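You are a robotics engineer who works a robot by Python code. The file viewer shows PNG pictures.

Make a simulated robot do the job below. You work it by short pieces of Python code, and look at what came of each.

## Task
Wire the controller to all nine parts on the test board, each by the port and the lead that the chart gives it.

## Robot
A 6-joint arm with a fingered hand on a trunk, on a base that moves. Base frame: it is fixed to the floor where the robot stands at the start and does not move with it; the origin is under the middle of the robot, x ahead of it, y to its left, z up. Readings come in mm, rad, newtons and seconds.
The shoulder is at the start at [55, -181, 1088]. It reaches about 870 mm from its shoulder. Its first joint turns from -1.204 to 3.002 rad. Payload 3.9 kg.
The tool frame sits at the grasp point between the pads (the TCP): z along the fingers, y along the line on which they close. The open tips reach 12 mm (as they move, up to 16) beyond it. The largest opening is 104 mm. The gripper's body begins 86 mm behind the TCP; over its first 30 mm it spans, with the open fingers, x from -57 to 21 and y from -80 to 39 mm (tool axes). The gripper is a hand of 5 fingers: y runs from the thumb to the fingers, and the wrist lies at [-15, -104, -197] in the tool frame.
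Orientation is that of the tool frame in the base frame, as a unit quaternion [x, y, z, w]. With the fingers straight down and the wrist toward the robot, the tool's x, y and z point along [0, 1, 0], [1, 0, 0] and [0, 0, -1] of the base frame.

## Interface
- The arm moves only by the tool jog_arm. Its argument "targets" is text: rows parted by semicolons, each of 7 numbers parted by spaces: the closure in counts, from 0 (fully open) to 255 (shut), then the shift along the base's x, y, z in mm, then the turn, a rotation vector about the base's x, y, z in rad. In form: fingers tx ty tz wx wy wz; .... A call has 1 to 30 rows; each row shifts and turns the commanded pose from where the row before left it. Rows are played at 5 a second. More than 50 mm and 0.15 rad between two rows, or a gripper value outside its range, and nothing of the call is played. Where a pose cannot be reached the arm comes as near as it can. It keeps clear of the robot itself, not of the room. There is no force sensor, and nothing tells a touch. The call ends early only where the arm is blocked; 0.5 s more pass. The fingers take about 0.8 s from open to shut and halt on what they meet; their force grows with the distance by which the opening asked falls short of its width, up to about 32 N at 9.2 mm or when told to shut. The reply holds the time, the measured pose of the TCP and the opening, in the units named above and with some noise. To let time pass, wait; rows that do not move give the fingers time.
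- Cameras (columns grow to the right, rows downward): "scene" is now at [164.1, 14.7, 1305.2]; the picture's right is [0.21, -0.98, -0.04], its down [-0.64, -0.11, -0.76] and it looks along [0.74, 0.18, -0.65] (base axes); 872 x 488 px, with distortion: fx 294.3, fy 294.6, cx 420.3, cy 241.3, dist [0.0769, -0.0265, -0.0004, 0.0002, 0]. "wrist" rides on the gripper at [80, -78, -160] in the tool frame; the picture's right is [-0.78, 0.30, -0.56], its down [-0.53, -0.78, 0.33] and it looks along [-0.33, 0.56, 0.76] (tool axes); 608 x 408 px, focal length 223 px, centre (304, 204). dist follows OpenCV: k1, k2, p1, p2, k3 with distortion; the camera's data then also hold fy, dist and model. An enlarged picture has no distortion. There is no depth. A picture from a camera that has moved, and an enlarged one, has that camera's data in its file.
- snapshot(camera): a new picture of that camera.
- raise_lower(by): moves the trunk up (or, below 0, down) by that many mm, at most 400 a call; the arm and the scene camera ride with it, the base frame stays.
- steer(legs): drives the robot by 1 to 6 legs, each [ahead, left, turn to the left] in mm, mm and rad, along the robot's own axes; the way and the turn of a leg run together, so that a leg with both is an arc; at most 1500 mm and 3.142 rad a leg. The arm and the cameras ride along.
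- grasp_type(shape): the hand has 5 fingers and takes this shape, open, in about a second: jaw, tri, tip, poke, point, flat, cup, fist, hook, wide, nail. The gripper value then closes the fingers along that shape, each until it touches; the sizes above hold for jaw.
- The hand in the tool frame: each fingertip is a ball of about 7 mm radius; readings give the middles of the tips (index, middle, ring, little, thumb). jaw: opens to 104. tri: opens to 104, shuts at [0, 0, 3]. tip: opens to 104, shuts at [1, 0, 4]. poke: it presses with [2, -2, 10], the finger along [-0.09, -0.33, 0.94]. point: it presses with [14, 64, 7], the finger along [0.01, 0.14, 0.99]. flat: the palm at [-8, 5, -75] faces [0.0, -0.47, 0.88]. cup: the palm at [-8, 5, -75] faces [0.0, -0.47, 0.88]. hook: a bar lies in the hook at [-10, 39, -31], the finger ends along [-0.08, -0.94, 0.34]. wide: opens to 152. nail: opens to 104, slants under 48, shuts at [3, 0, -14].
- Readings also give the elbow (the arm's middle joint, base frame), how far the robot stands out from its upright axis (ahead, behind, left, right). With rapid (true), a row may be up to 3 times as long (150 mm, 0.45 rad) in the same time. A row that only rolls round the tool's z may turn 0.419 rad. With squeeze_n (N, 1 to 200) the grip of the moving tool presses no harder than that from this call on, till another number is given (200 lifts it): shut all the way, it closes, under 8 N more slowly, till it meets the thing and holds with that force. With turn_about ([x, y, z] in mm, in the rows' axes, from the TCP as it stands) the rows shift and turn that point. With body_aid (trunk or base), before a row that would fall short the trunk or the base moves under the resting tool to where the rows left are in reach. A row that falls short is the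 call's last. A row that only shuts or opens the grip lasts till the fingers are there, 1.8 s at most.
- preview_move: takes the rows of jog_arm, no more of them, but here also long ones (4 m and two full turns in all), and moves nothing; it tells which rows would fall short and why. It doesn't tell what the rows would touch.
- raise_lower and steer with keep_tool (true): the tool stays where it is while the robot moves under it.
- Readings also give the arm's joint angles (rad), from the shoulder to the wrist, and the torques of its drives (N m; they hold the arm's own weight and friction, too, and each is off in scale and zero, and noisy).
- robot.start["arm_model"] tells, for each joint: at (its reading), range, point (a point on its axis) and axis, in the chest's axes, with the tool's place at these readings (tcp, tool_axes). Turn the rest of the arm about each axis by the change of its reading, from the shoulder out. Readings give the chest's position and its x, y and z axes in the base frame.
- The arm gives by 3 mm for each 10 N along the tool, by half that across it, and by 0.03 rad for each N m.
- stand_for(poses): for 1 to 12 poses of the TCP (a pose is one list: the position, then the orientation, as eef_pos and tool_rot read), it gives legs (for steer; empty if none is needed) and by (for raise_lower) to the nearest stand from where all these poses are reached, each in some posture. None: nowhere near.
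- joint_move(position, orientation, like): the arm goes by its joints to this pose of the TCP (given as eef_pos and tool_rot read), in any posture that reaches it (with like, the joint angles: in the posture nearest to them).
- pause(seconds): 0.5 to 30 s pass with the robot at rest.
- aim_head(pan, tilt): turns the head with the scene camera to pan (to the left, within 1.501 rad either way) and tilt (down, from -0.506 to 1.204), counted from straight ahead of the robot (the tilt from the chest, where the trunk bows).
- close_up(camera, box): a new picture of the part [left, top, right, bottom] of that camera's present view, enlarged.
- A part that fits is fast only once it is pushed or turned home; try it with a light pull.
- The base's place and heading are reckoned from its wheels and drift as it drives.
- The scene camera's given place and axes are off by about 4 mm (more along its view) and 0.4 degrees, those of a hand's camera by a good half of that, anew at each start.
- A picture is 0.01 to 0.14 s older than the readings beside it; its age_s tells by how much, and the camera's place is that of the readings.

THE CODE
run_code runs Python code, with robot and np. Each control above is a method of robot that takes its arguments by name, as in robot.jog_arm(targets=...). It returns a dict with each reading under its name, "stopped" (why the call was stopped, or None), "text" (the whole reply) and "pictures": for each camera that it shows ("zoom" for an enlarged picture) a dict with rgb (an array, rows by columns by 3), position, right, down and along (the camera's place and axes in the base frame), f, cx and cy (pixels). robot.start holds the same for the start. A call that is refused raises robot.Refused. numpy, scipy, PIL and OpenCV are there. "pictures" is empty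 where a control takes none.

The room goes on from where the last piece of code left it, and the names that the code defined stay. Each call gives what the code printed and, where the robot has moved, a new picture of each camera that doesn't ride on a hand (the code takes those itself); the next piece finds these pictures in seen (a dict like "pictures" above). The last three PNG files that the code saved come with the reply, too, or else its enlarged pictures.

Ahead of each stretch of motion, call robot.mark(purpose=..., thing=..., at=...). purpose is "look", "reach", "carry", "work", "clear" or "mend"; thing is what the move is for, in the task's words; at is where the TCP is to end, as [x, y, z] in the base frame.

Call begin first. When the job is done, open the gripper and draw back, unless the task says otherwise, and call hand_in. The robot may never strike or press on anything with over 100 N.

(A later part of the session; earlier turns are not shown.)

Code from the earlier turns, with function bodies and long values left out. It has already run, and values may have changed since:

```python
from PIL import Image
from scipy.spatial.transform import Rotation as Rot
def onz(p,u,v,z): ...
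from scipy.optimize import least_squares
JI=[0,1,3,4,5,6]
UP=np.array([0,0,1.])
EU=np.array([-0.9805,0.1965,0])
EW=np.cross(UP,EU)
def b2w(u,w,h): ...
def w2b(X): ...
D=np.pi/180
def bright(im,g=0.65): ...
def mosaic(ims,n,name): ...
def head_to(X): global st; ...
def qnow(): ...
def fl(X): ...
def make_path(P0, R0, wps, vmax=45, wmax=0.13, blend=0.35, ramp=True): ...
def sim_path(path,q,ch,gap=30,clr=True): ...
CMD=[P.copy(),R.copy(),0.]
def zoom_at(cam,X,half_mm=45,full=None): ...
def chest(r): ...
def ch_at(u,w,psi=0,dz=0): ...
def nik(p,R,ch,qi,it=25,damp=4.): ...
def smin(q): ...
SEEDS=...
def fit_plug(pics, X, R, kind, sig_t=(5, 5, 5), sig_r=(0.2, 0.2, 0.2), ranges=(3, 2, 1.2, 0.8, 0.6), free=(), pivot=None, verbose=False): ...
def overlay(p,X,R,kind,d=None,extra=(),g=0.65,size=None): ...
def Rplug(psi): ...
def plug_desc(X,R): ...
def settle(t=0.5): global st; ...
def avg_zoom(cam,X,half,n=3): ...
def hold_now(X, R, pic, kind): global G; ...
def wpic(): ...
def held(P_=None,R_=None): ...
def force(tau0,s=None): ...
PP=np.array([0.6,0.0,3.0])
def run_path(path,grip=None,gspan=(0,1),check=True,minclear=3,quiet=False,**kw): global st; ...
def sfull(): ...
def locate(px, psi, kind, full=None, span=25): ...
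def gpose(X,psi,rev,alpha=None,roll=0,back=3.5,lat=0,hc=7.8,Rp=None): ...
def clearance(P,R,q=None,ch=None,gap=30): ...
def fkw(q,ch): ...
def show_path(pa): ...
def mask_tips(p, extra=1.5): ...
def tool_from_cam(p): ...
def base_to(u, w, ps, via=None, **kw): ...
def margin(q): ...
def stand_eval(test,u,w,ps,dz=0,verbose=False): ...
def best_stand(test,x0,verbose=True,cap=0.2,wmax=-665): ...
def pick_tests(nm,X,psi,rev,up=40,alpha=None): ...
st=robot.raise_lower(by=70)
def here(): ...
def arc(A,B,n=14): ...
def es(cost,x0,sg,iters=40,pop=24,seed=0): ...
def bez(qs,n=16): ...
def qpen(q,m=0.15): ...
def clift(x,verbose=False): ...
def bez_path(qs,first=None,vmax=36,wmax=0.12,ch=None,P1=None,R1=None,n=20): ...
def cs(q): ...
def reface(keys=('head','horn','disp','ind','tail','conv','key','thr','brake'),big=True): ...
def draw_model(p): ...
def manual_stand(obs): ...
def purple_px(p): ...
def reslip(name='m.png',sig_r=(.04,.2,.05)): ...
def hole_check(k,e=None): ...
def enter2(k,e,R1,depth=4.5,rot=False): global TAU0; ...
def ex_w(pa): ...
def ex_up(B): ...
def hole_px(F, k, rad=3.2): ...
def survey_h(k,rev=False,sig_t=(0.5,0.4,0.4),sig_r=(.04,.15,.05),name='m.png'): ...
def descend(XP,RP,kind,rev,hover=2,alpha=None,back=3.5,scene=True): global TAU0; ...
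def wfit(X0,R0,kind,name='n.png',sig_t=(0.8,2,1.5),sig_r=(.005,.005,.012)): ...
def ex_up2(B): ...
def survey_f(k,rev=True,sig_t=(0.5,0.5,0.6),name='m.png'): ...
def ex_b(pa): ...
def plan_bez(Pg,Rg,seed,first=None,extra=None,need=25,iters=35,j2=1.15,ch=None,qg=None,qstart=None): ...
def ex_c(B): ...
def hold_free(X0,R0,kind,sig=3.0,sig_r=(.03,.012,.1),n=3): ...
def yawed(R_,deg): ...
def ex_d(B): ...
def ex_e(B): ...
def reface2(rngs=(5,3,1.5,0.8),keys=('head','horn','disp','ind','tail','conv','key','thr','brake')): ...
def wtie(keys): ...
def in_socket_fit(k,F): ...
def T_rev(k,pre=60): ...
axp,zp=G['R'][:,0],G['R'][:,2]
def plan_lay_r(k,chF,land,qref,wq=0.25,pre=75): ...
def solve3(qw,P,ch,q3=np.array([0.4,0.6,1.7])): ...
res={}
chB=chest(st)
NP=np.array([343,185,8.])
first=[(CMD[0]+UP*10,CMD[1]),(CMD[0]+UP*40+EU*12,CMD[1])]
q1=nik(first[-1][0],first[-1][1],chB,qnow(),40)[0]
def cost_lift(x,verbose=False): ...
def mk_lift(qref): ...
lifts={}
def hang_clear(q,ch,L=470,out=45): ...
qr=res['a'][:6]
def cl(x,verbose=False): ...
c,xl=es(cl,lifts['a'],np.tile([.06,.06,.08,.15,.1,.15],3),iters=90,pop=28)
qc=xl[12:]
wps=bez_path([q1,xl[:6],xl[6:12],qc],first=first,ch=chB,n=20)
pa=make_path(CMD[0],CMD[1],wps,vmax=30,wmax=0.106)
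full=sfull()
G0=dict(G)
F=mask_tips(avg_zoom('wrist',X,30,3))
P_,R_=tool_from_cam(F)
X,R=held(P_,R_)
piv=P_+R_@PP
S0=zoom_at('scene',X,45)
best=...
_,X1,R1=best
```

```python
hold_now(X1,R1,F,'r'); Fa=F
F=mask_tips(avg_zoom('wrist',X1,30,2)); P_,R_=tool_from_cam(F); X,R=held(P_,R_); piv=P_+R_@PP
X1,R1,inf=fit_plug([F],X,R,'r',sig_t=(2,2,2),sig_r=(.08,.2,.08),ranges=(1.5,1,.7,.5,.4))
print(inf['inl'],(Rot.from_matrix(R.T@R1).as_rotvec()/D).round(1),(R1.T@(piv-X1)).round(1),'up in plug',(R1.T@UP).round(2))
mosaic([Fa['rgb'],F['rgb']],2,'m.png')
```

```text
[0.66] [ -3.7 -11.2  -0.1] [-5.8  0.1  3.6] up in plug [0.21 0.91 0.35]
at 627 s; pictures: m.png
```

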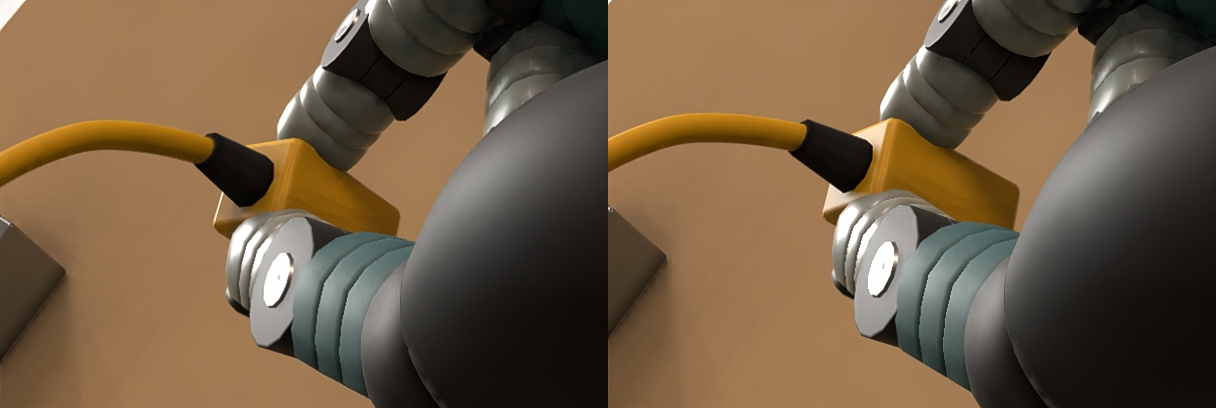

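```python
hold_now(X1,R1,F,'r'); qa=qnow(); chB=chest(st)
def resid(q):
    P,R=fkw(q,chB); up=(R@G0['R']).T@UP; b=w2b(P)
    return np.r_[(b[0]-220)/45,(b[1]-168)/8,(b[2]-540)/8,up[2]/0.1,max(0,0.7-up[0])/0.1,30*max(0,0.17-margin(q)),30*max(0,q[1]-1.03),0.3*max(0,44-smin(q)),30*max(0,q[4]+0.5),(q-qa)*0.4]
qb_=least_squares(resid,[0.6,0.96,2.0,2.3,-0.9,-2.7],max_nfev=25).x
Pa_,Pb_=fkw(qa,chB)[0],fkw(qb_,chB)[0]; wps=[]; d0=CMD[0]-Pa_
for t_ in np.linspace(0,1,7)[1:]:
    qm=qa*(1-t_)+qb_*t_; Pm_=Pa_*(1-t_)+Pb_*t_+EW*10*np.sin(np.pi*t_); qm,_=solve3(qm[3:],Pm_,chB,qm[:3]); wps.append((Pm_,fkw(qm,chB)[1]))
pa=make_path(CMD[0],CMD[1],wps,vmax=35,wmax=0.14); s=sim_path(pa,qa,chB)
print(qb_.round(2),w2b(Pb_).round(),((fkw(qb_,chB)[1]@G0['R']).T@UP).round(2),s['ok'],s['n'],round(s['margin'],2),s['clear'],s['Q'][:,1].max().round(2),round(min(smin(q) for q in s['Q'])))
if s['ok'] and s['clear'][0]>42 and s['margin']>0.1 and s['Q'][:,1].max()<1.16:
    robot.mark(purpose='mend',thing='yellow plug that turns in the pinch',at=fl(Pb_))
    run_path(pa,check=False); settle()
    X,R=held(); F=mask_tips(zoom_at('wrist',X,30)); Image.fromarray(F['rgb']).save('n.png')
```

```text
[ 0.85  1.04  2.02  2.36 -1.42 -2.85] [316. 162. 545.] [ 0.6  -0.74  0.31] True 19 0.15 (64.39251315461235, 'lit', 'board') 1.09 56
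t 631.3 q [ 0.84  1.04  2.02  2.36 -1.42 -2.85]
settled [315. 162. 544.] err [-1.  -0.  -0.9] [-9.  3. -9.] gap 11.3 [0.7, 11.2, 3.2] [0.6, -11.2, 1.7]
at 633 s; pictures: scene, n.png
```

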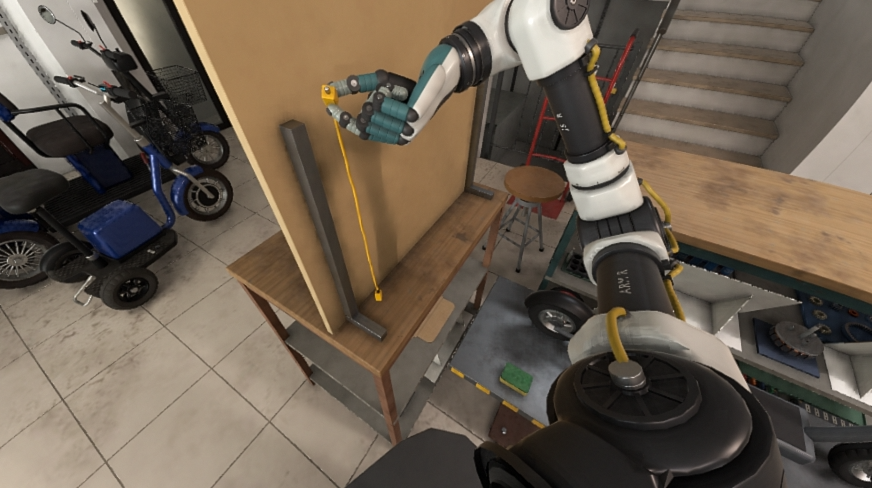

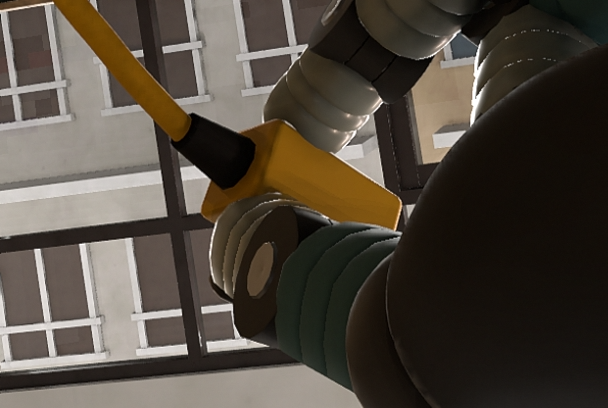

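```python
def theta_fit(name=None,dps=(0,),n=1):
    X,R=held(); F=mask_tips(avg_zoom('wrist',X,30,n)); P_,R_=tool_from_cam(F); X,R=held(P_,R_); piv=P_+R_@PP; best=None
    for dp in dps:
        Rd=Rot.from_rotvec(R[:,1]*dp*D).as_matrix(); X1,R1,inf=fit_plug([F],piv+Rd@(X-piv),Rd@R,'r',sig_t=(2,1,2),sig_r=(.08,.2,.08),ranges=(3,2,1.3,.8,.5,.4))
        if best is None or inf['inl'][0]>best[0]: best=(inf['inl'][0],X1,R1)
    s,X1,R1=best; print('t',st['time_s'],'inl',s,'rel to first grip',(Rot.from_matrix((R_@G0['R']).T@R1).as_rotvec()/D).round(1),'pinch',(R1.T@(piv-X1)).round(1),'up',(R1.T@UP).round(2))
    if s>0.5: hold_now(X1,R1,F,'r')
    im=overlay(F,X1,R1,'r',g=0.6)
    if name: Image.fromarray(im).save(name)
    return im
legs=[here(),(765,260,100),(790,-200,55),(690,-775,25)]; worst=1e9; q_=qnow()
for A_,B_ in zip(legs[:-1],legs[1:]):
    for s_ in arc(A_,B_,8):
        c_=ch_at(s_[0],s_[1],s_[2]*D); worst=min(worst,clearance(*fkw(q_,c_),q_,c_)[0][0])
print('worst',worst)
if worst>50:
    robot.mark(purpose='carry',thing='yellow lead to the front of the board',at=fl(b2w(-300,-280,540)))
    base_to(690,-775,25*D,via=[(765,260,100*D),(790,-200,55*D)])
    head_to(b2w(100,0,150)); full=sfull(); theta_fit('n.png',(0,10))
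    Image.fromarray(draw_model(full)).resize((1744,976),Image.LANCZOS).save('a.png')
```

```text
worst 84.43169154743563
steer [[  39.67  258.21   -1.  ]
 [-127.21  455.3    -0.79]
 [-380.53  451.35   -0.52]] None False [ 725.122 -792.58     0.492]
settled [ 684.1 -342.9  545.5] err [-0.3 -0.8  0.6] [ 3.  3. -3.] gap 10.9 [0.7, 11.2, 3.2] [-0.1, -11.5, 2.6]
t 645.4 inl 0.65 rel to first grip [ -2.5 -34.8   0.4] pinch [-5.9 -0.1  4.1] up [ 0.65 -0.75 -0.12]
at 647 s; pictures: scene, n.png, a.png
```

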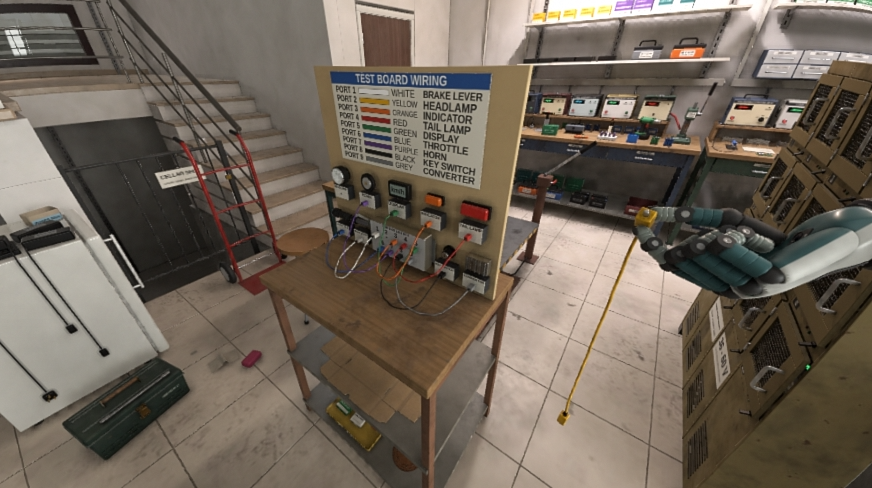

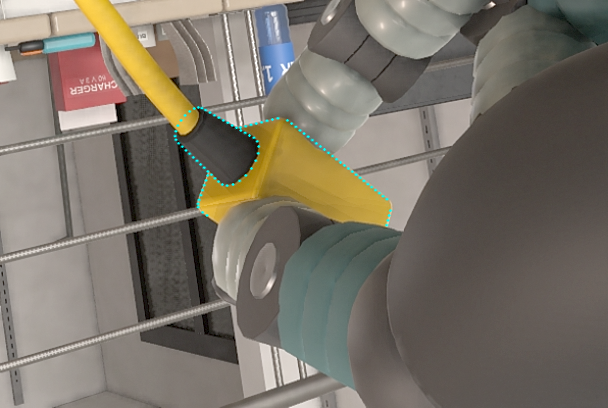

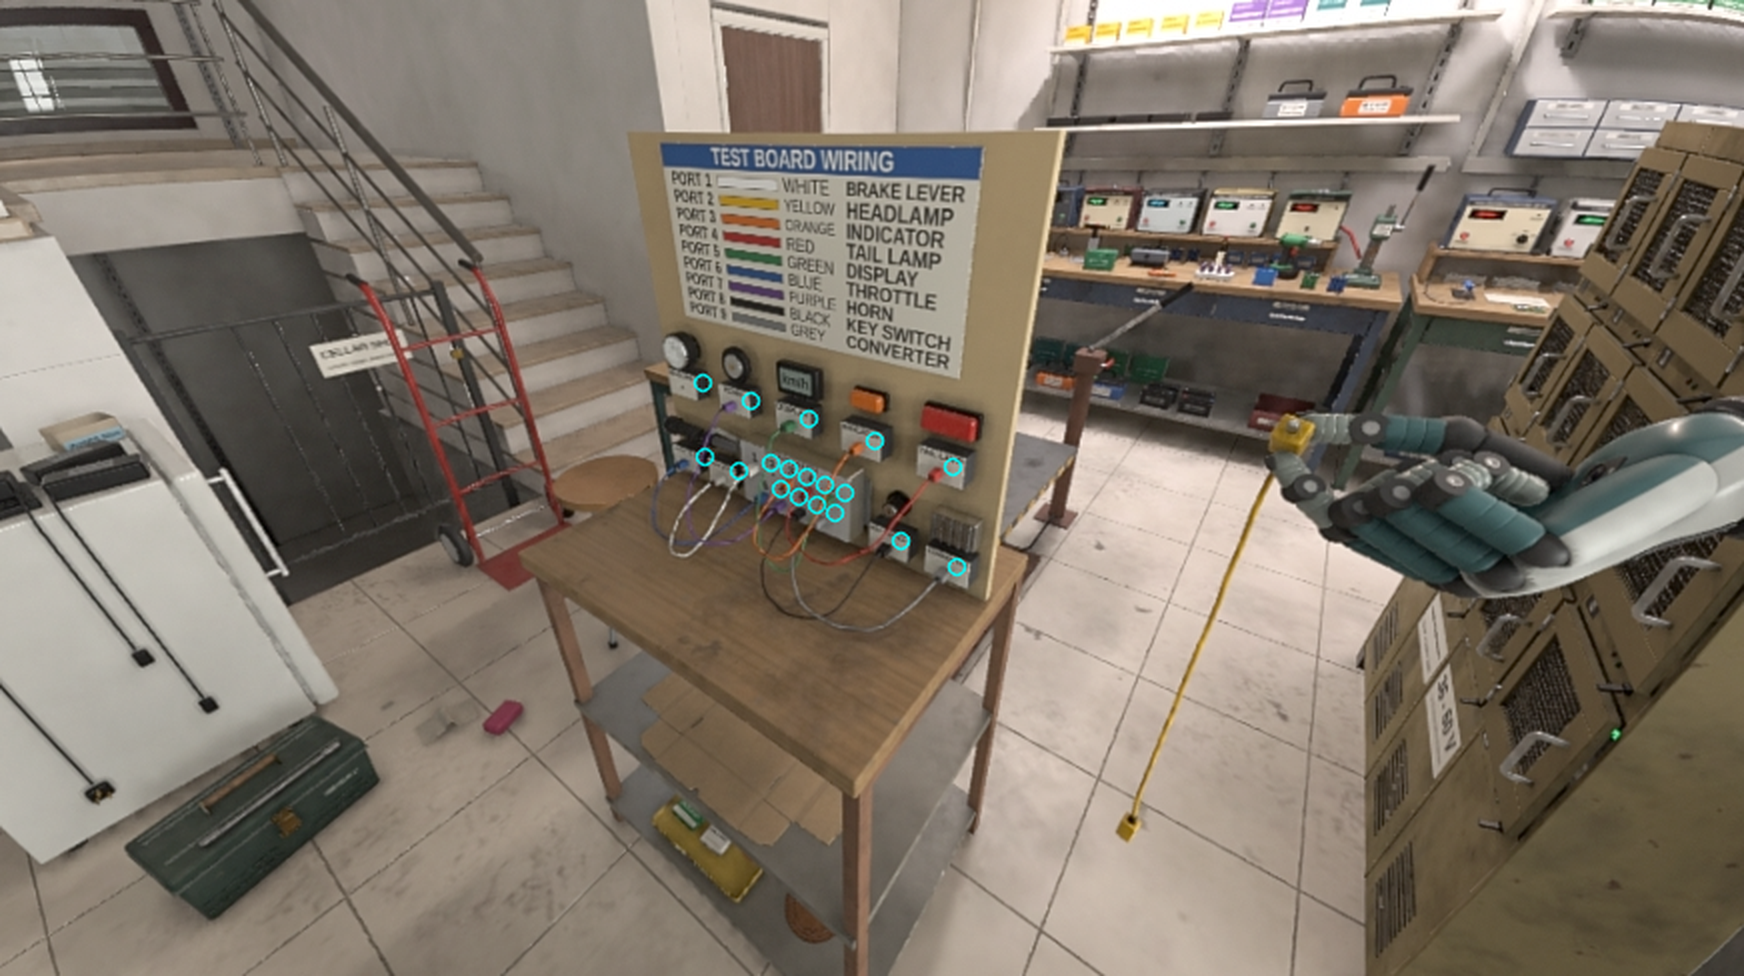

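```python
manual_stand([(full,(341,193),'head'),(full,(429,389.5),(397,-354,1.4)),(full,(513.5,276.5),(397,216,1.4)),(full,(260.5,277.5),(-394,-355,1.4))])
print(reface2()); print(reface2(rngs=(2.5,1.5,0.8)))
Image.fromarray(draw_model(full)).resize((1744,976),Image.LANCZOS).save('a.png')
Gn=G; G=G0
for (u_,w_,ps_) in [(150,-272,-75),(110,-262,-60),(60,-250,-45)]:
    t={**T_rev('p2'),**pick_tests('r',b2w(u_,w_,8),ps_*D,True)}; print((u_,w_,ps_)); stand_eval(t,-280,-780,22,0,True); x=best_stand(t,(-220,-780,20,0))
G=Gn
```

```text
[ 1.   0.5  0.1 -0.   0.3 -0.3 -1.3 -0.7] [ 702.5 -798.3   25.7]
faces {'head': 68, 'horn': 62, 'disp': 61, 'ind': 62, 'tail': 64, 'conv': 59, 'key': 58, 'thr': 55, 'brake': 58} inliers 528 / 547 m [ 4.7 11.7  0.7] [0.7 0.3 7.9]
robot [ 707.9 -786.7   26.2]
528
faces {'head': 68, 'horn': 62, 'disp': 60, 'ind': 64, 'tail': 64, 'conv': 58, 'key': 58, 'thr': 55, 'brake': 57} inliers 523 / 546 m [-0.2  0.1  1. ] [ 0.7  0.5 -0.1]
robot [ 708.1 -786.9   26.1]
523
(150, -272, -75)
{'p2in': 0.25, 'p2pre': 0.3, 'r': 0.32, 'rup': 0.03}
[-220. -780.   20.    0.]
{'p2in': 0.35, 'p2pre': 0.45, 'r': 0.49, 'rup': 0.42}
(110, -262, -60)
{'p2in': 0.25, 'p2pre': 0.3, 'r': 0.17, 'rup': -0.07}
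[-220. -780.   20.    0.]
{'p2in': 0.35, 'p2pre': 0.45, 'r': 0.36, 'rup': 0.35}
(60, -250, -45)
{'p2in': 0.25, 'p2pre': 0.3, 'r': 0.04, 'rup': -0.09}
[-220. -780.   20.    0.]
{'p2in': 0.35, 'p2pre': 0.45, 'r': 0.33, 'rup': 0.34}
at 654 s; pictures: a.png
```

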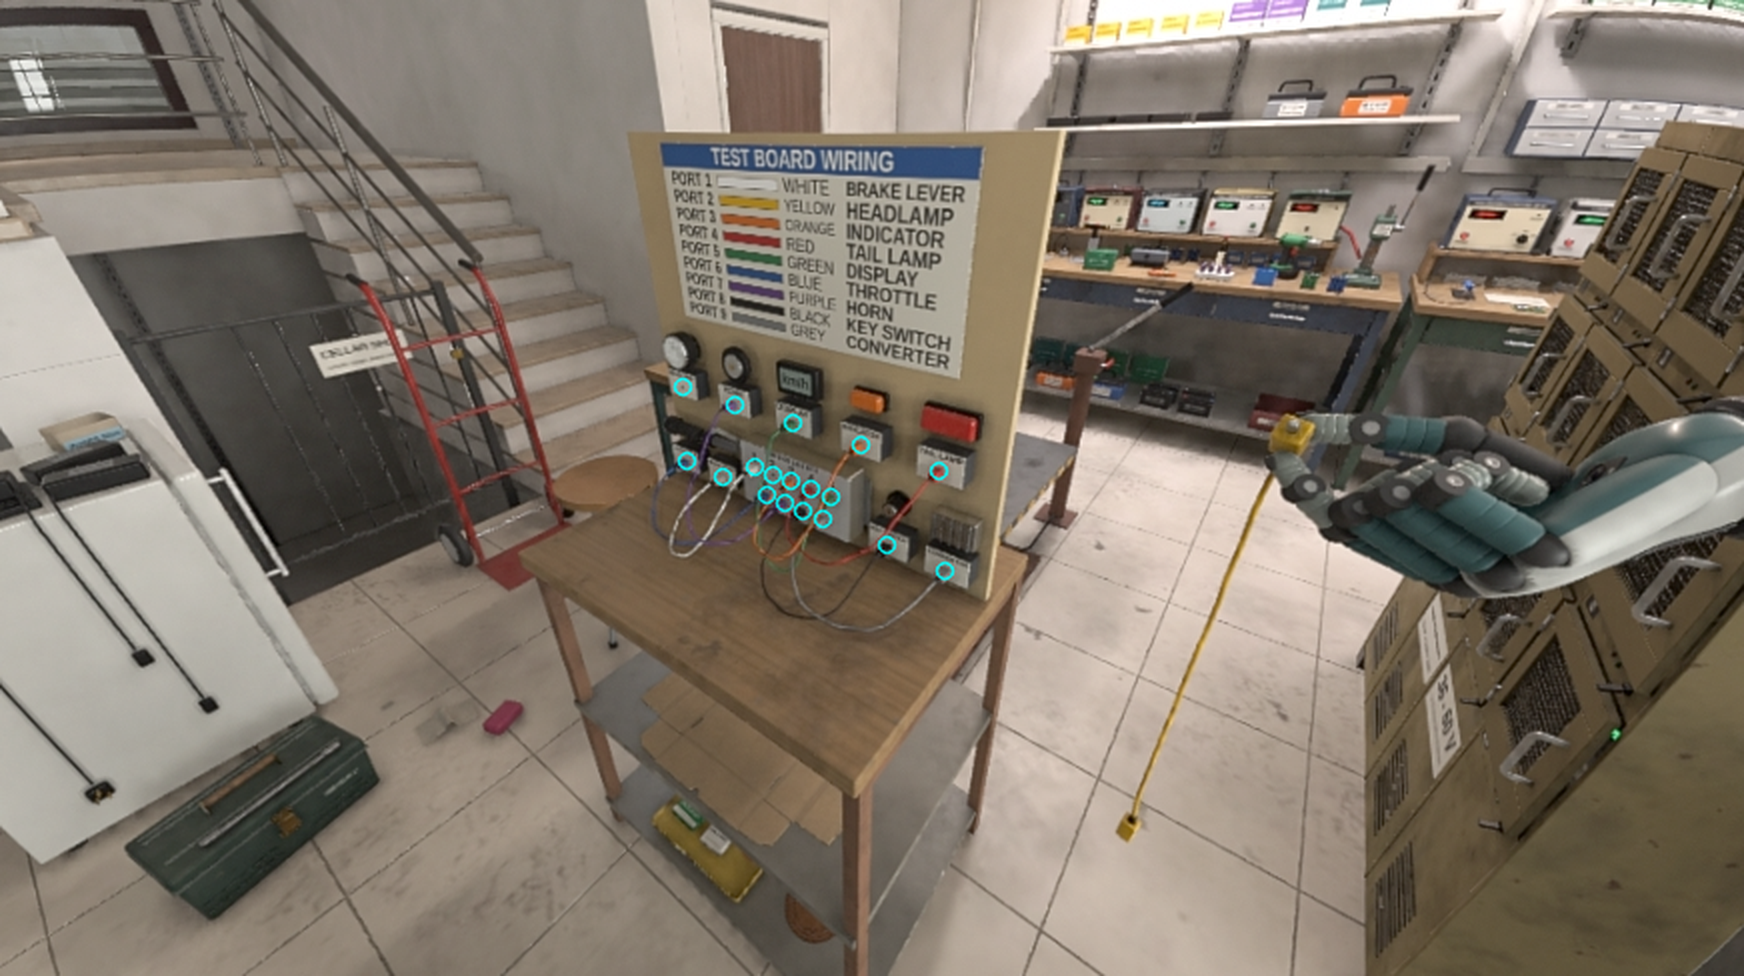

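```python
SF2=(-232,-768,20)
robot.mark(purpose='carry',thing='yellow lead to the front strip of the table',at=fl(b2w(-210,-315,545)))
base_to(SF2[0],SF2[1],SF2[2]*D)
head_to(b2w(-100,-100,120)); full=sfull(); theta_fit('n.png',(0,))
print(reface2(rngs=(7,4,2,0.8)))
Image.fromarray(draw_model(full)).resize((1744,976),Image.LANCZOS).save('a.png'); print(w2b(CMD[0]))
```

```text
steer [[386.02 857.88  -0.11]] None False [-226.999 -768.004    0.34 ]
settled [-196.6 -320.3  543.9] err [ 2.8 -3.7 -1. ] [  5.   2. -10.] gap 11.0 [0.7, 11.2, 3.2] [-0.1, -11.5, 2.6]
t 662.0 inl 0.69 rel to first grip [ -1.3 -28.2  -0.4] pinch [-5.8 -0.4  3.9] up [ 0.67 -0.74 -0.03]
faces {'head': 66, 'horn': 55, 'disp': 63, 'ind': 61, 'tail': 63, 'conv': 64, 'key': 57, 'thr': 62, 'brake': 64} inliers 551 / 555 m [-1.4  3.6  0.5] [ 0.2 -0.2 -8.4]
robot [-229.2 -764.3   19. ]
551
[-197.729 -313.193  544.873]
at 664 s; pictures: scene, n.png, a.png
```

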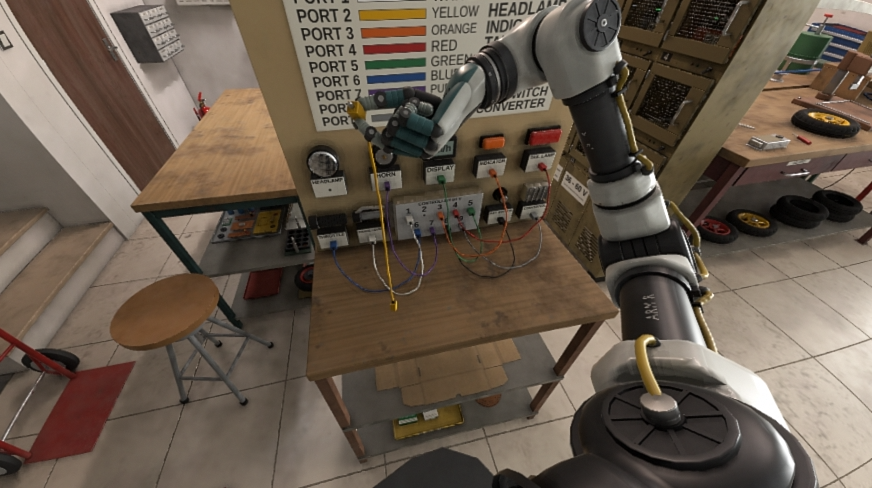

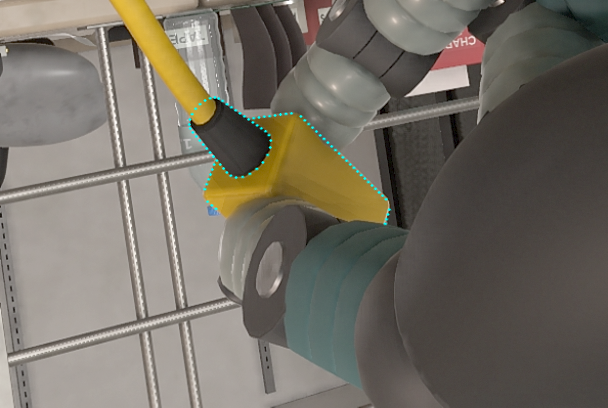

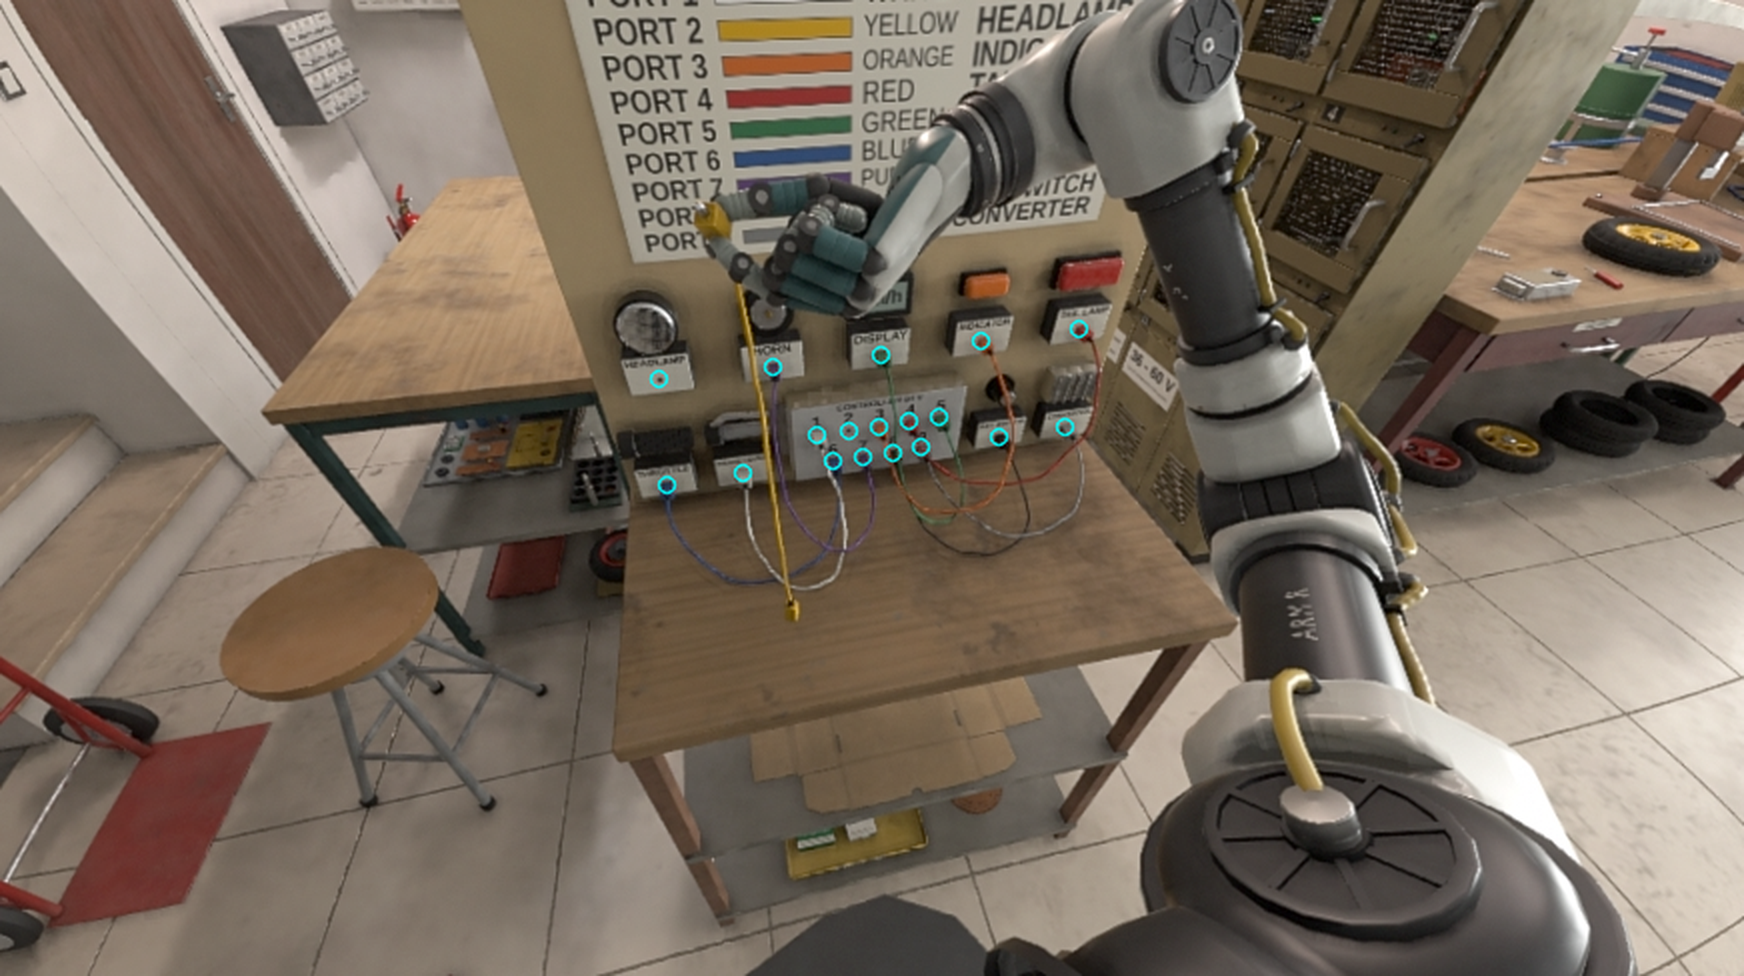

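```python
for nm,px,h in (('hang',(396.5,305),85),('white',(407,294),4),('black',(487,278),4),('blue',(375,291),4),('grey',(510,268),4)): print(nm,w2b(onz(full,px[0],px[1],879+h)).round())
chF=chest(st); qa=qnow(); XS=b2w(150,-268,8.1); PSI=-75*D
Pg,Rg=gpose(XS,PSI,True,back=5.8,hc=6.7+3.9); Pe=Pg+UP*42-EU*18
qe,e_=nik(Pe,Rg,chF,np.array(SEEDS['Rp']),80); print(qe.round(2),e_,margin(qe))
Ld=np.array([-292,-292.]); axn,zn=G['R'][:,0],G['R'][:,2]; E=w2b(Pe)
def cost(x,verbose=False):
    Q=bez([qa,x[:6],x[6:12],x[12:18],x[18:],qe],20); F=[fkw(q,chF) for q in Q]; B=np.array([w2b(f[0]) for f in F]); tq=np.array([(f[1]@zn)[2] for f in F]); el=np.array([(f[1]@axn)[2] for f in F]); c=0
    s=np.clip((465-B[:,2])/(465-E[2]),0,1); T_=np.c_[Ld[0]+(E[0]-Ld[0])*s+35*np.sin(np.pi*s),Ld[1]+(E[1]-Ld[1])*s+12*np.sin(np.pi*s)]
    for i,q in enumerate(Q[:-1]):
        if i==0: continue
        c+=0.3*qpen(q,0.12)+0.1*max(0,min(45,B[i,2]-10)-clearance(F[i][0],F[i][1],q,chF)[0][0])+0.1*abs(tq[i])*B[i,2]/500+0.4*max(0,-el[i])
        if B[i,2]<495: c+=max(0,abs(B[i,0]-T_[i,0])-15)/50+max(0,abs(B[i,1]-T_[i,1])-12)/30
        else: c+=max(0,abs(B[i,1]+300)-20)/30
    c+=0.05*np.maximum(np.diff(B[:,2]),0).sum()+np.linalg.norm(np.diff(B,axis=0),axis=1).sum()/120+0.4*np.abs(np.diff(Q,axis=0)).sum()
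    c+=max(0,np.interp(-470,-B[:,2],B[:,0])-Ld[0]-10)/12
    if verbose: print(B.round().T,T_.round().T,tq.round(2),el.round(2),Q[[0,5,10,15,-1]].round(2),[round(clearance(F[i][0],F[i][1],q,chF)[0][0]) for i,q in enumerate(Q)],[round(float(margin(q)),2) for q in Q],[round(smin(q)) for q in Q],sep='\n')
    return c
x0=[]
for t_,tg in ((.2,(-340,-290,520)),(.4,(-290,-290,400)),(.6,(-120,-280,290)),(.8,(20,-272,170))):
    qm=qa*(1-t_)+qe*t_; x0.append(solve3(qm[3:],b2w(*tg),chF,qm[:3])[0])
c,xd=es(cost,np.concatenate(x0),np.tile([.08,.08,.1,.2,.15,.2],4),iters=140,pop=32); print(c); cost(xd,True)
```

```text
hang [-177. -271.   85.]
white [-139. -184.    4.]
black [ 102. -177.    4.]
blue [-225. -154.    4.]
grey [ 185. -155.    4.]
[-0.32  0.56  1.93 -0.4  -1.12  0.2 ] 0.0005133528793840627 0.580594429339101
11.294142849069441
[[-195. -249. -280. -290. -282. -259. -225. -185. -143. -102.  -63.  -28.    5.   35.   63.   88.  108.  121.  127.  127.  125.]
 [-317. -303. -304. -307. -304. -295. -284. -273. -265. -259. -256. -255. -255. -256. -259. -262. -264. -265. -265. -266. -270.]
 [ 544.  532.  518.  497.  469.  436.  401.  366.  332.  297.  262.  226.  189.  153.  120.   93.   74.   63.   59.   58.   56.]]
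[[-292. -292. -292. -292. -292. -255. -210. -167. -126.  -87.  -50.  -14.   19.   50.   76.   97.  111.  120.  123.  124.  125.]
 [-292. -292. -292. -292. -292. -288. -283. -278. -275. -271. -269. -268. -267. -267. -268. -269. -269. -270. -270. -270. -270.]]
[-0.02  0.07  0.23  0.42  0.61  0.77  0.9   0.97  1.    0.99  0.97  0.94  0.93  0.92  0.93  0.93  0.94  0.93  0.92  0.9   0.88]
[ 0.67  0.86  0.92  0.89  0.79  0.63  0.44  0.25  0.08 -0.05 -0.13 -0.16 -0.14 -0.08 -0.    0.09  0.18  0.28  0.36  0.43  0.48]
[[ 0.84  1.04  2.02  2.36 -1.42 -2.85]
 [ 0.77  0.59  2.22  1.71 -1.59 -1.3 ]
 [ 0.46  0.78  2.19  1.14 -1.89 -0.34]
 [-0.03  0.75  2.    0.37 -1.6   0.05]
 [-0.32  0.56  1.93 -0.4  -1.12  0.2 ]]
[244, 231, 248, 238, 233, 232, 232, 232, 233, 213, 197, 175, 158, 134, 102, 76, 57, 48, 45, 46, 46]
[0.15, 0.46, 0.42, 0.37, 0.32, 0.29, 0.27, 0.24, 0.18, 0.14, 0.12, 0.13, 0.17, 0.23, 0.31, 0.41, 0.51, 0.55, 0.56, 0.57, 0.58]
[58, 73, 81, 80, 75, 68, 61, 55, 50, 46, 43, 41, 41, 42, 45, 49, 53, 59, 64, 70, 77]
at 664 s; pictures: none, as the robot has not moved
```

```python
wps=bez_path([qa,xd[:6],xd[6:12],xd[12:18],xd[18:],qe],ch=chF,P1=Pe,R1=Rg,n=24)
pa=make_path(CMD[0],CMD[1],wps+[(Pg+UP*12,Rg)],vmax=30,wmax=0.135)+[(Pg+UP*7,Rg),(Pg+UP*3.5,Rg),(Pg+UP*1,Rg)]
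s=sim_path(pa,qnow(),chF); print(len(pa),s['ok'],s['margin'],s['clear'],s['Q'][:,1].max())
robot.mark(purpose='mend',thing='yellow lead, laid on the front strip to grip its plug anew',at=fl(Pg))
run_path(pa); settle()
head_to(b2w(-60,-200,0)); full=sfull(); theta_fit('n.png',(0,15,30))
Image.fromarray(bright(full['rgb'],0.8)).resize((1744,976),Image.LANCZOS).save('a.png')
```

```text
40 True 0.11791165190792507 (22.619343296557282, 'pip', 'table') 1.037
sim True 40 margin 0.12 dq 0.19 smin 41 clear 23 ('pip', 'table') q [-0.34  0.55  1.79 -0.45 -0.98  0.28]
t 671.4 q [ 0.02  0.79  2.02  0.5  -1.65  0.04]
t 673.7 q [-0.35  0.57  1.8  -0.43 -0.98  0.3 ]
settled [ 143.8 -272.1   15.7] err [ 1.1 -2.1  0.2] [  3. -13.  -3.] gap 11.3 [1.4, 10.9, 4.2] [1.1, -11.3, 2.3]
t 675.5 inl 0.68 rel to first grip [ -5.3 -21.    2.8] pinch [-5.3 -0.9  3.5] up [ 0.35 -0.1   0.93]
at 676 s; pictures: scene, n.png, a.png
```

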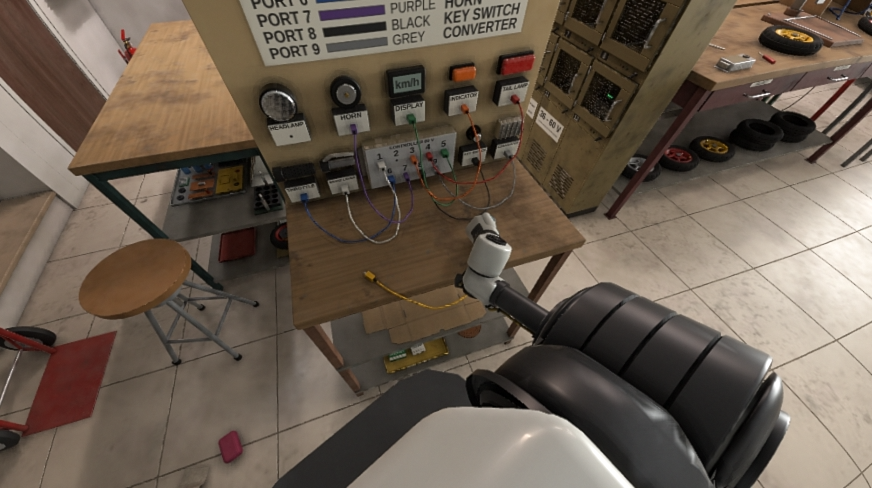

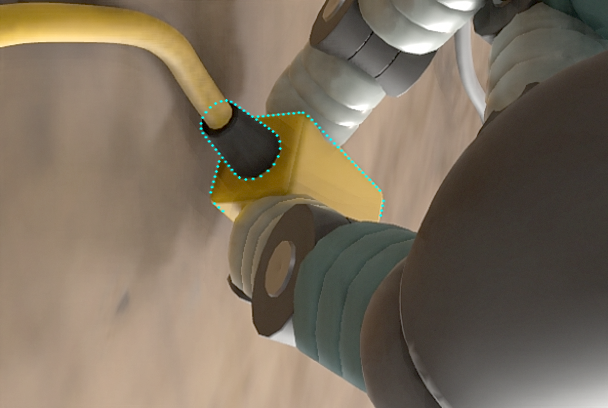

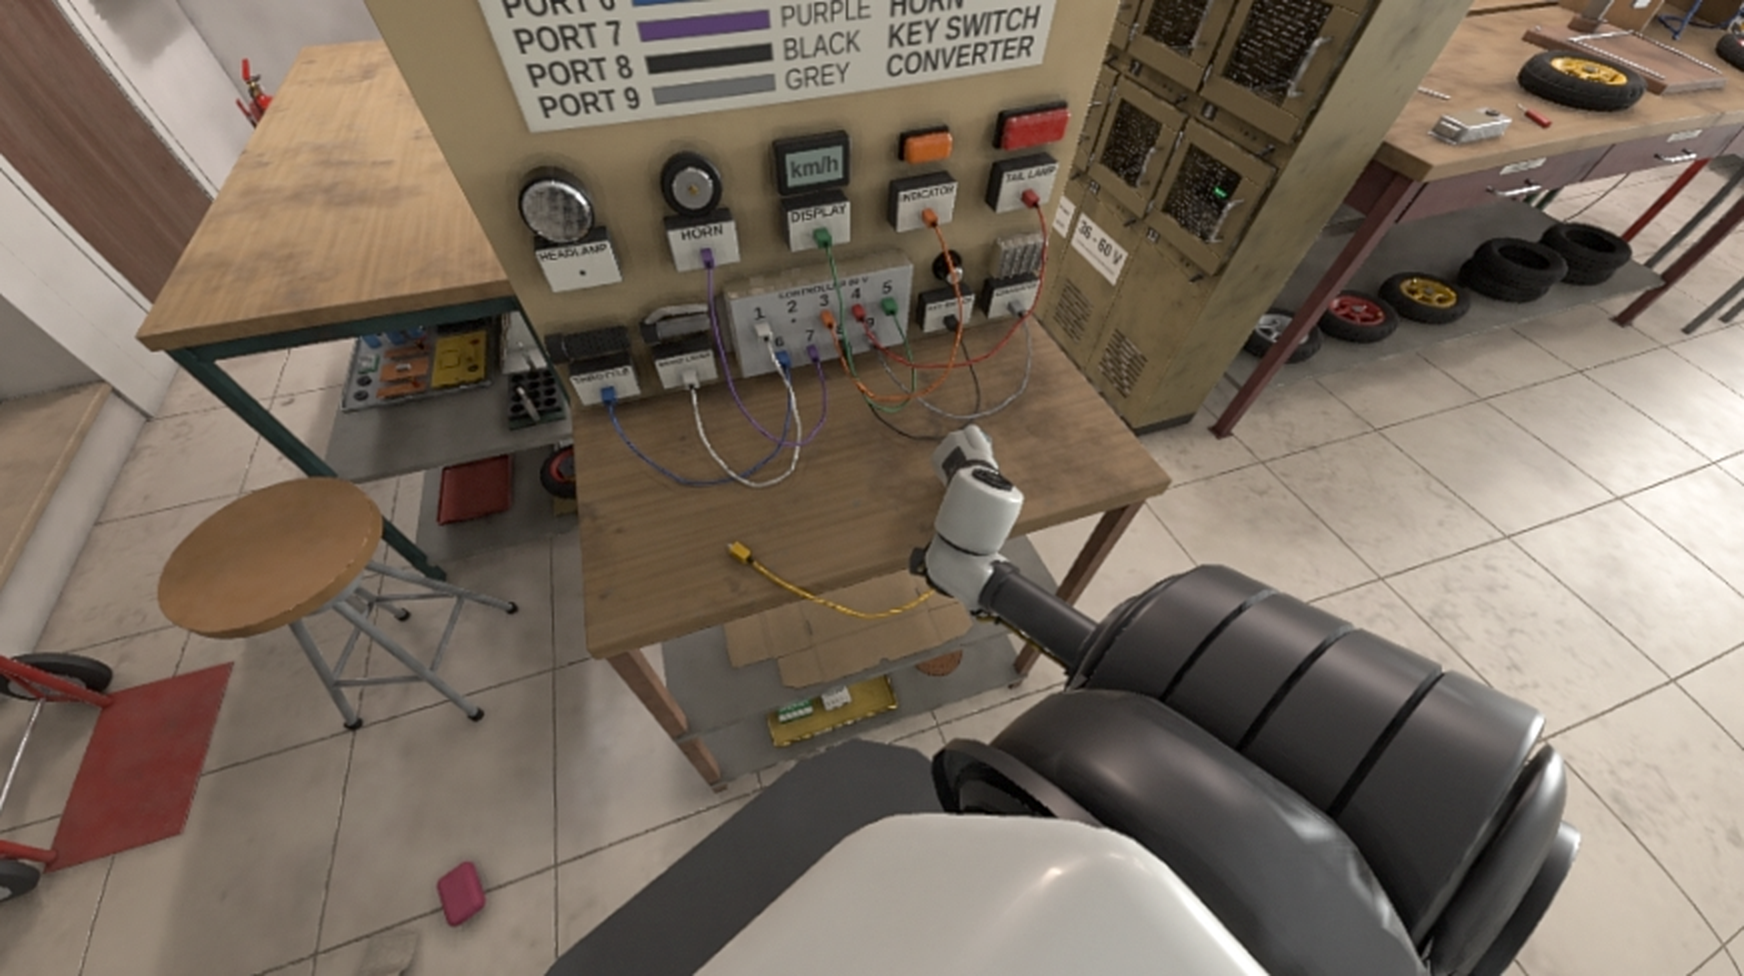

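```python
W=wpic(); z=zoom_at('scene',b2w(-40,-330,0),150,full)
XL,RL,im=locate((370,275.5),55,'r',full)
mosaic([bright(W['rgb'],0.8),bright(z['rgb'],0.8),im],3,'m.png')
print(w2b(held()[0]))
```

```text
located at [-203.97 -284.77    8.1 ] head 35.1 pitch 0.0 roll 0.0 0.82
[ 152.101 -269.321   12.36 ]
at 676 s; pictures: none, as the robot has not moved
```

View m.png

```text
The path m.png is not an absolute path, it should start with `/`. Maybe you meant /m.png?
```

```python
mosaic([bright(W['rgb'],0.8),bright(z['rgb'],0.8),im],2,'m.png')
```

```text
at 676 s; pictures: m.png
```

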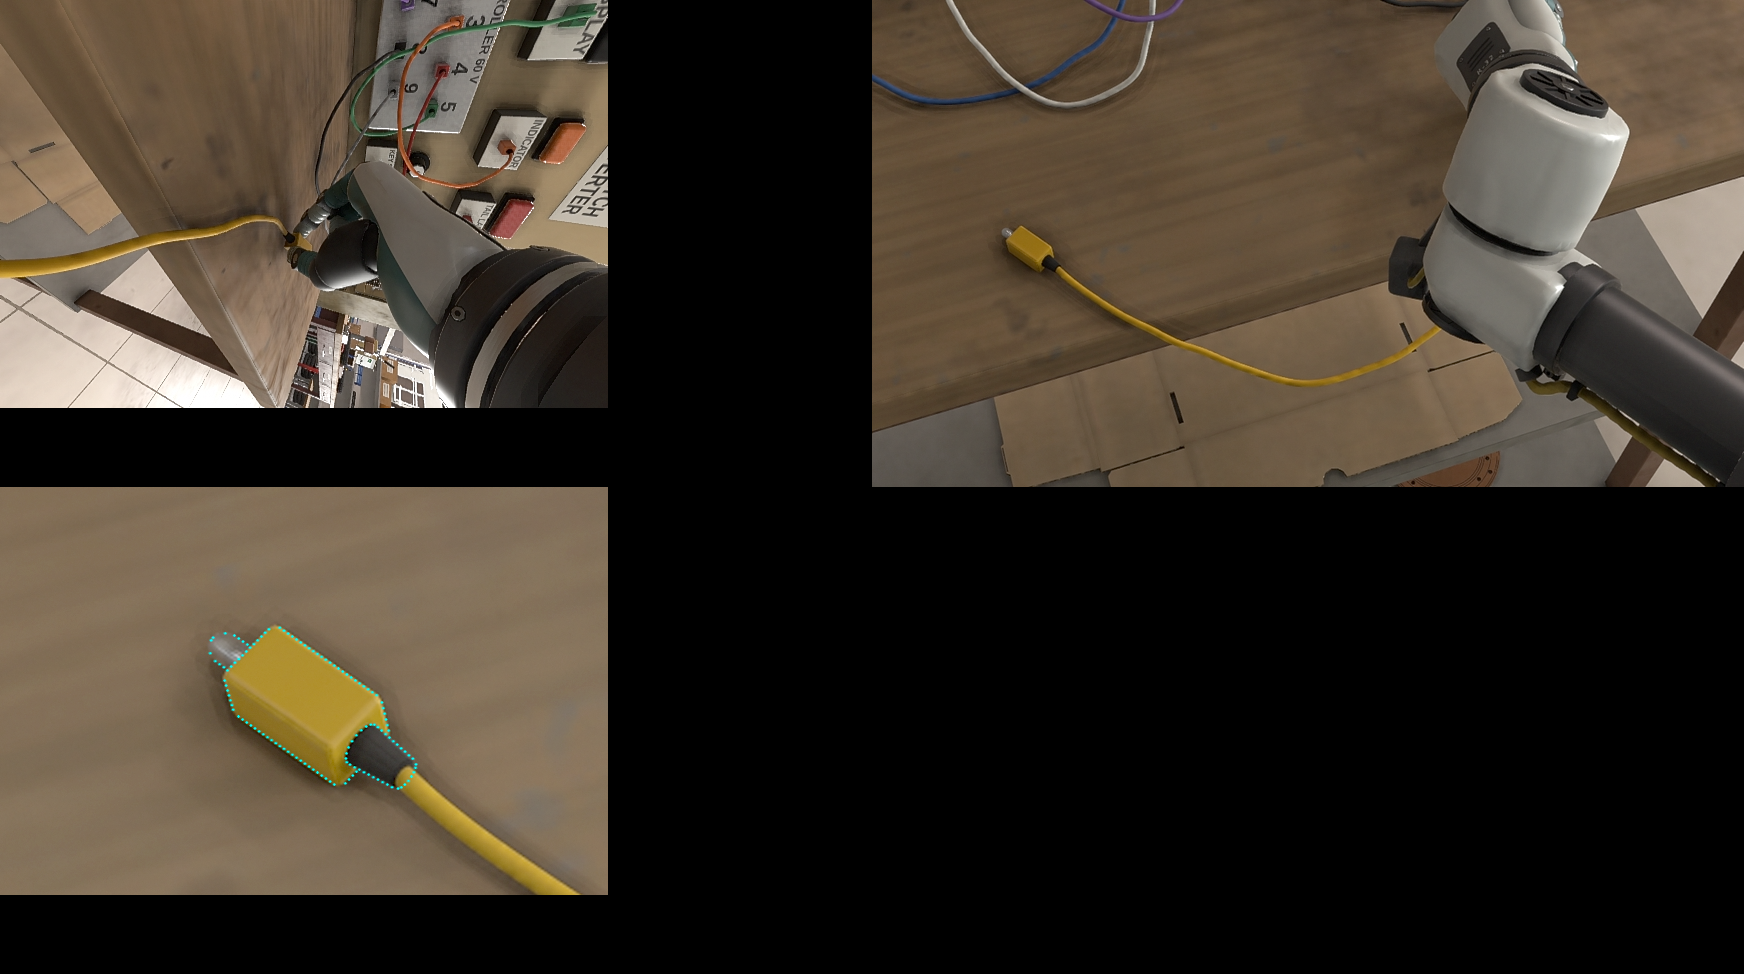

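```python
TAU0=np.array(st['joint torques'])[JI]
fw=Rplug(PSI)[:,0]; P0_=CMD[0].copy()
robot.mark(purpose='mend',thing='grip on the yellow plug',at=fl(P0_+fw*5.5-UP*5.1))
run_path([(P0_,CMD[1])]*2+[(P0_+(fw*5.5-UP*5.1)*t_,CMD[1]) for t_ in (0.3,0.6,0.85,1.0)],grip=[255]*6,check=False,quiet=True,squeeze_n=2); settle(); print(force(TAU0))
theta_fit('n.png',(0,10,21)); print(plug_desc(*held()),w2b(CMD[0]+CMD[1]@PP))
```

```text
settled [ 149.6 -272.8   11.5] err [ 1.6 -4.2  1.1] [  2. -11.  -0.] gap 12.4 [0.3, 12.1, 3.2] [0.1, -11.4, 3.0]
[0.7 0.8 0.2]
t 677.7 inl 0.7 rel to first grip [-0.1 -0.9  3.6] pinch [-6.1 -0.5  1.4] up [ 0.01 -0.01  1.  ]
at [ 156.53 -267.88    7.99] head -72.6 pitch 0.6 roll -0.4 [ 149.712 -268.078    7.898]
at 678 s; pictures: scene, n.png
```

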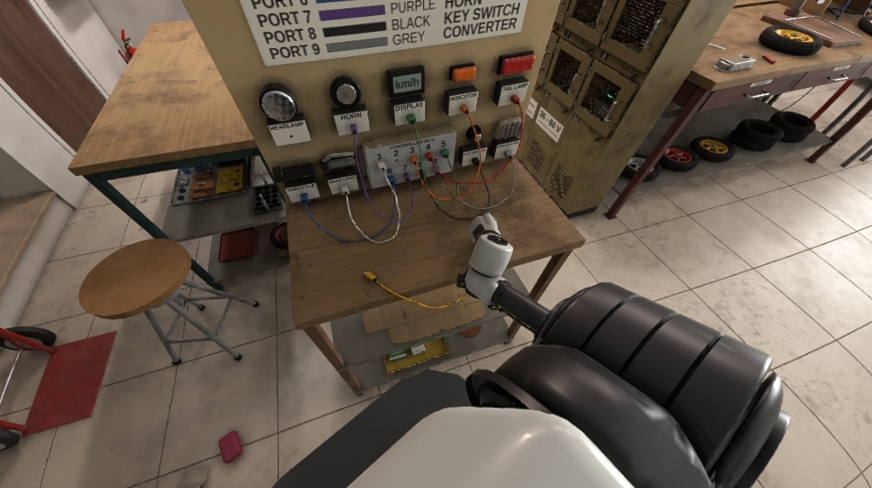

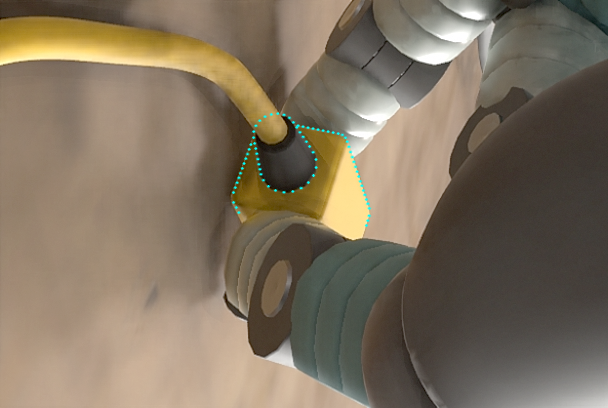

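```python
run_path([(CMD[0],CMD[1])]*3,grip=[255]*3,check=False,quiet=True,squeeze_n=24); settle(); print(force(TAU0))
X,R=held(); F,out=hold_free(X,R,'r',sig_r=(.03,.02,.08))
P_,R_=tool_from_cam(F); X1,R1=out[1]; v=X1-F['position']; v/=np.linalg.norm(v)
mid=P_+R_@((np.array(st['fingertips'][0])+np.array(st['fingertips'][4]))/2)
lam=(R1[:,1]@(mid-X1))/(R1[:,1]@v); X1=X1+v*lam; print('lam',lam)
X1,R1,inf=fit_plug([F],X1,R1,'r',sig_t=(2.5,0.25,1.5),sig_r=(.03,.03,.05),ranges=(1.5,1,.7,.5,.4,.3))
hold_now(X1,R1,F,'r'); print(plug_desc(X1,R1),inf['inl'],(G['R'].T@(PP-G['X'])).round(1),(Rot.from_matrix(G0['R'].T@G['R']).as_rotvec()/D).round(1))
Image.fromarray(overlay(F,X1,R1,'r',g=0.6)).resize((1216,816),Image.LANCZOS).save('m.png')
```

```text
settled [ 150.6 -270.3   11.8] err [ 2.6 -1.7  1.4] [  2. -11.  -0.] gap 10.5 [0.9, 9.9, 3.2] [-0.5, -10.3, 1.7]
[-0.2  0.1  0.6]
-2.5 at [ 155.63 -268.24    8.49] head -73.6 pitch 0.3 roll -0.8 [0.71] tips mid [-4.8 -0.5  1.5]
0 at [ 156.49 -267.41    8.14] head -73.3 pitch 0.3 roll -0.6 [0.73] tips mid [-5.9 -1.   1.8]
2.5 at [ 157.39 -266.55    7.79] head -73.2 pitch 0.4 roll -0.5 [0.72] tips mid [-7.  -1.6  2.2]
lam -2.7854583180297325
at [ 154.88 -268.94    8.78] head -73.6 pitch 0.0 roll -1.0 [0.72] [-3.8  0.2  0.5] [-0.8 -0.2  2.7]
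at 679 s; pictures: scene, m.png
```

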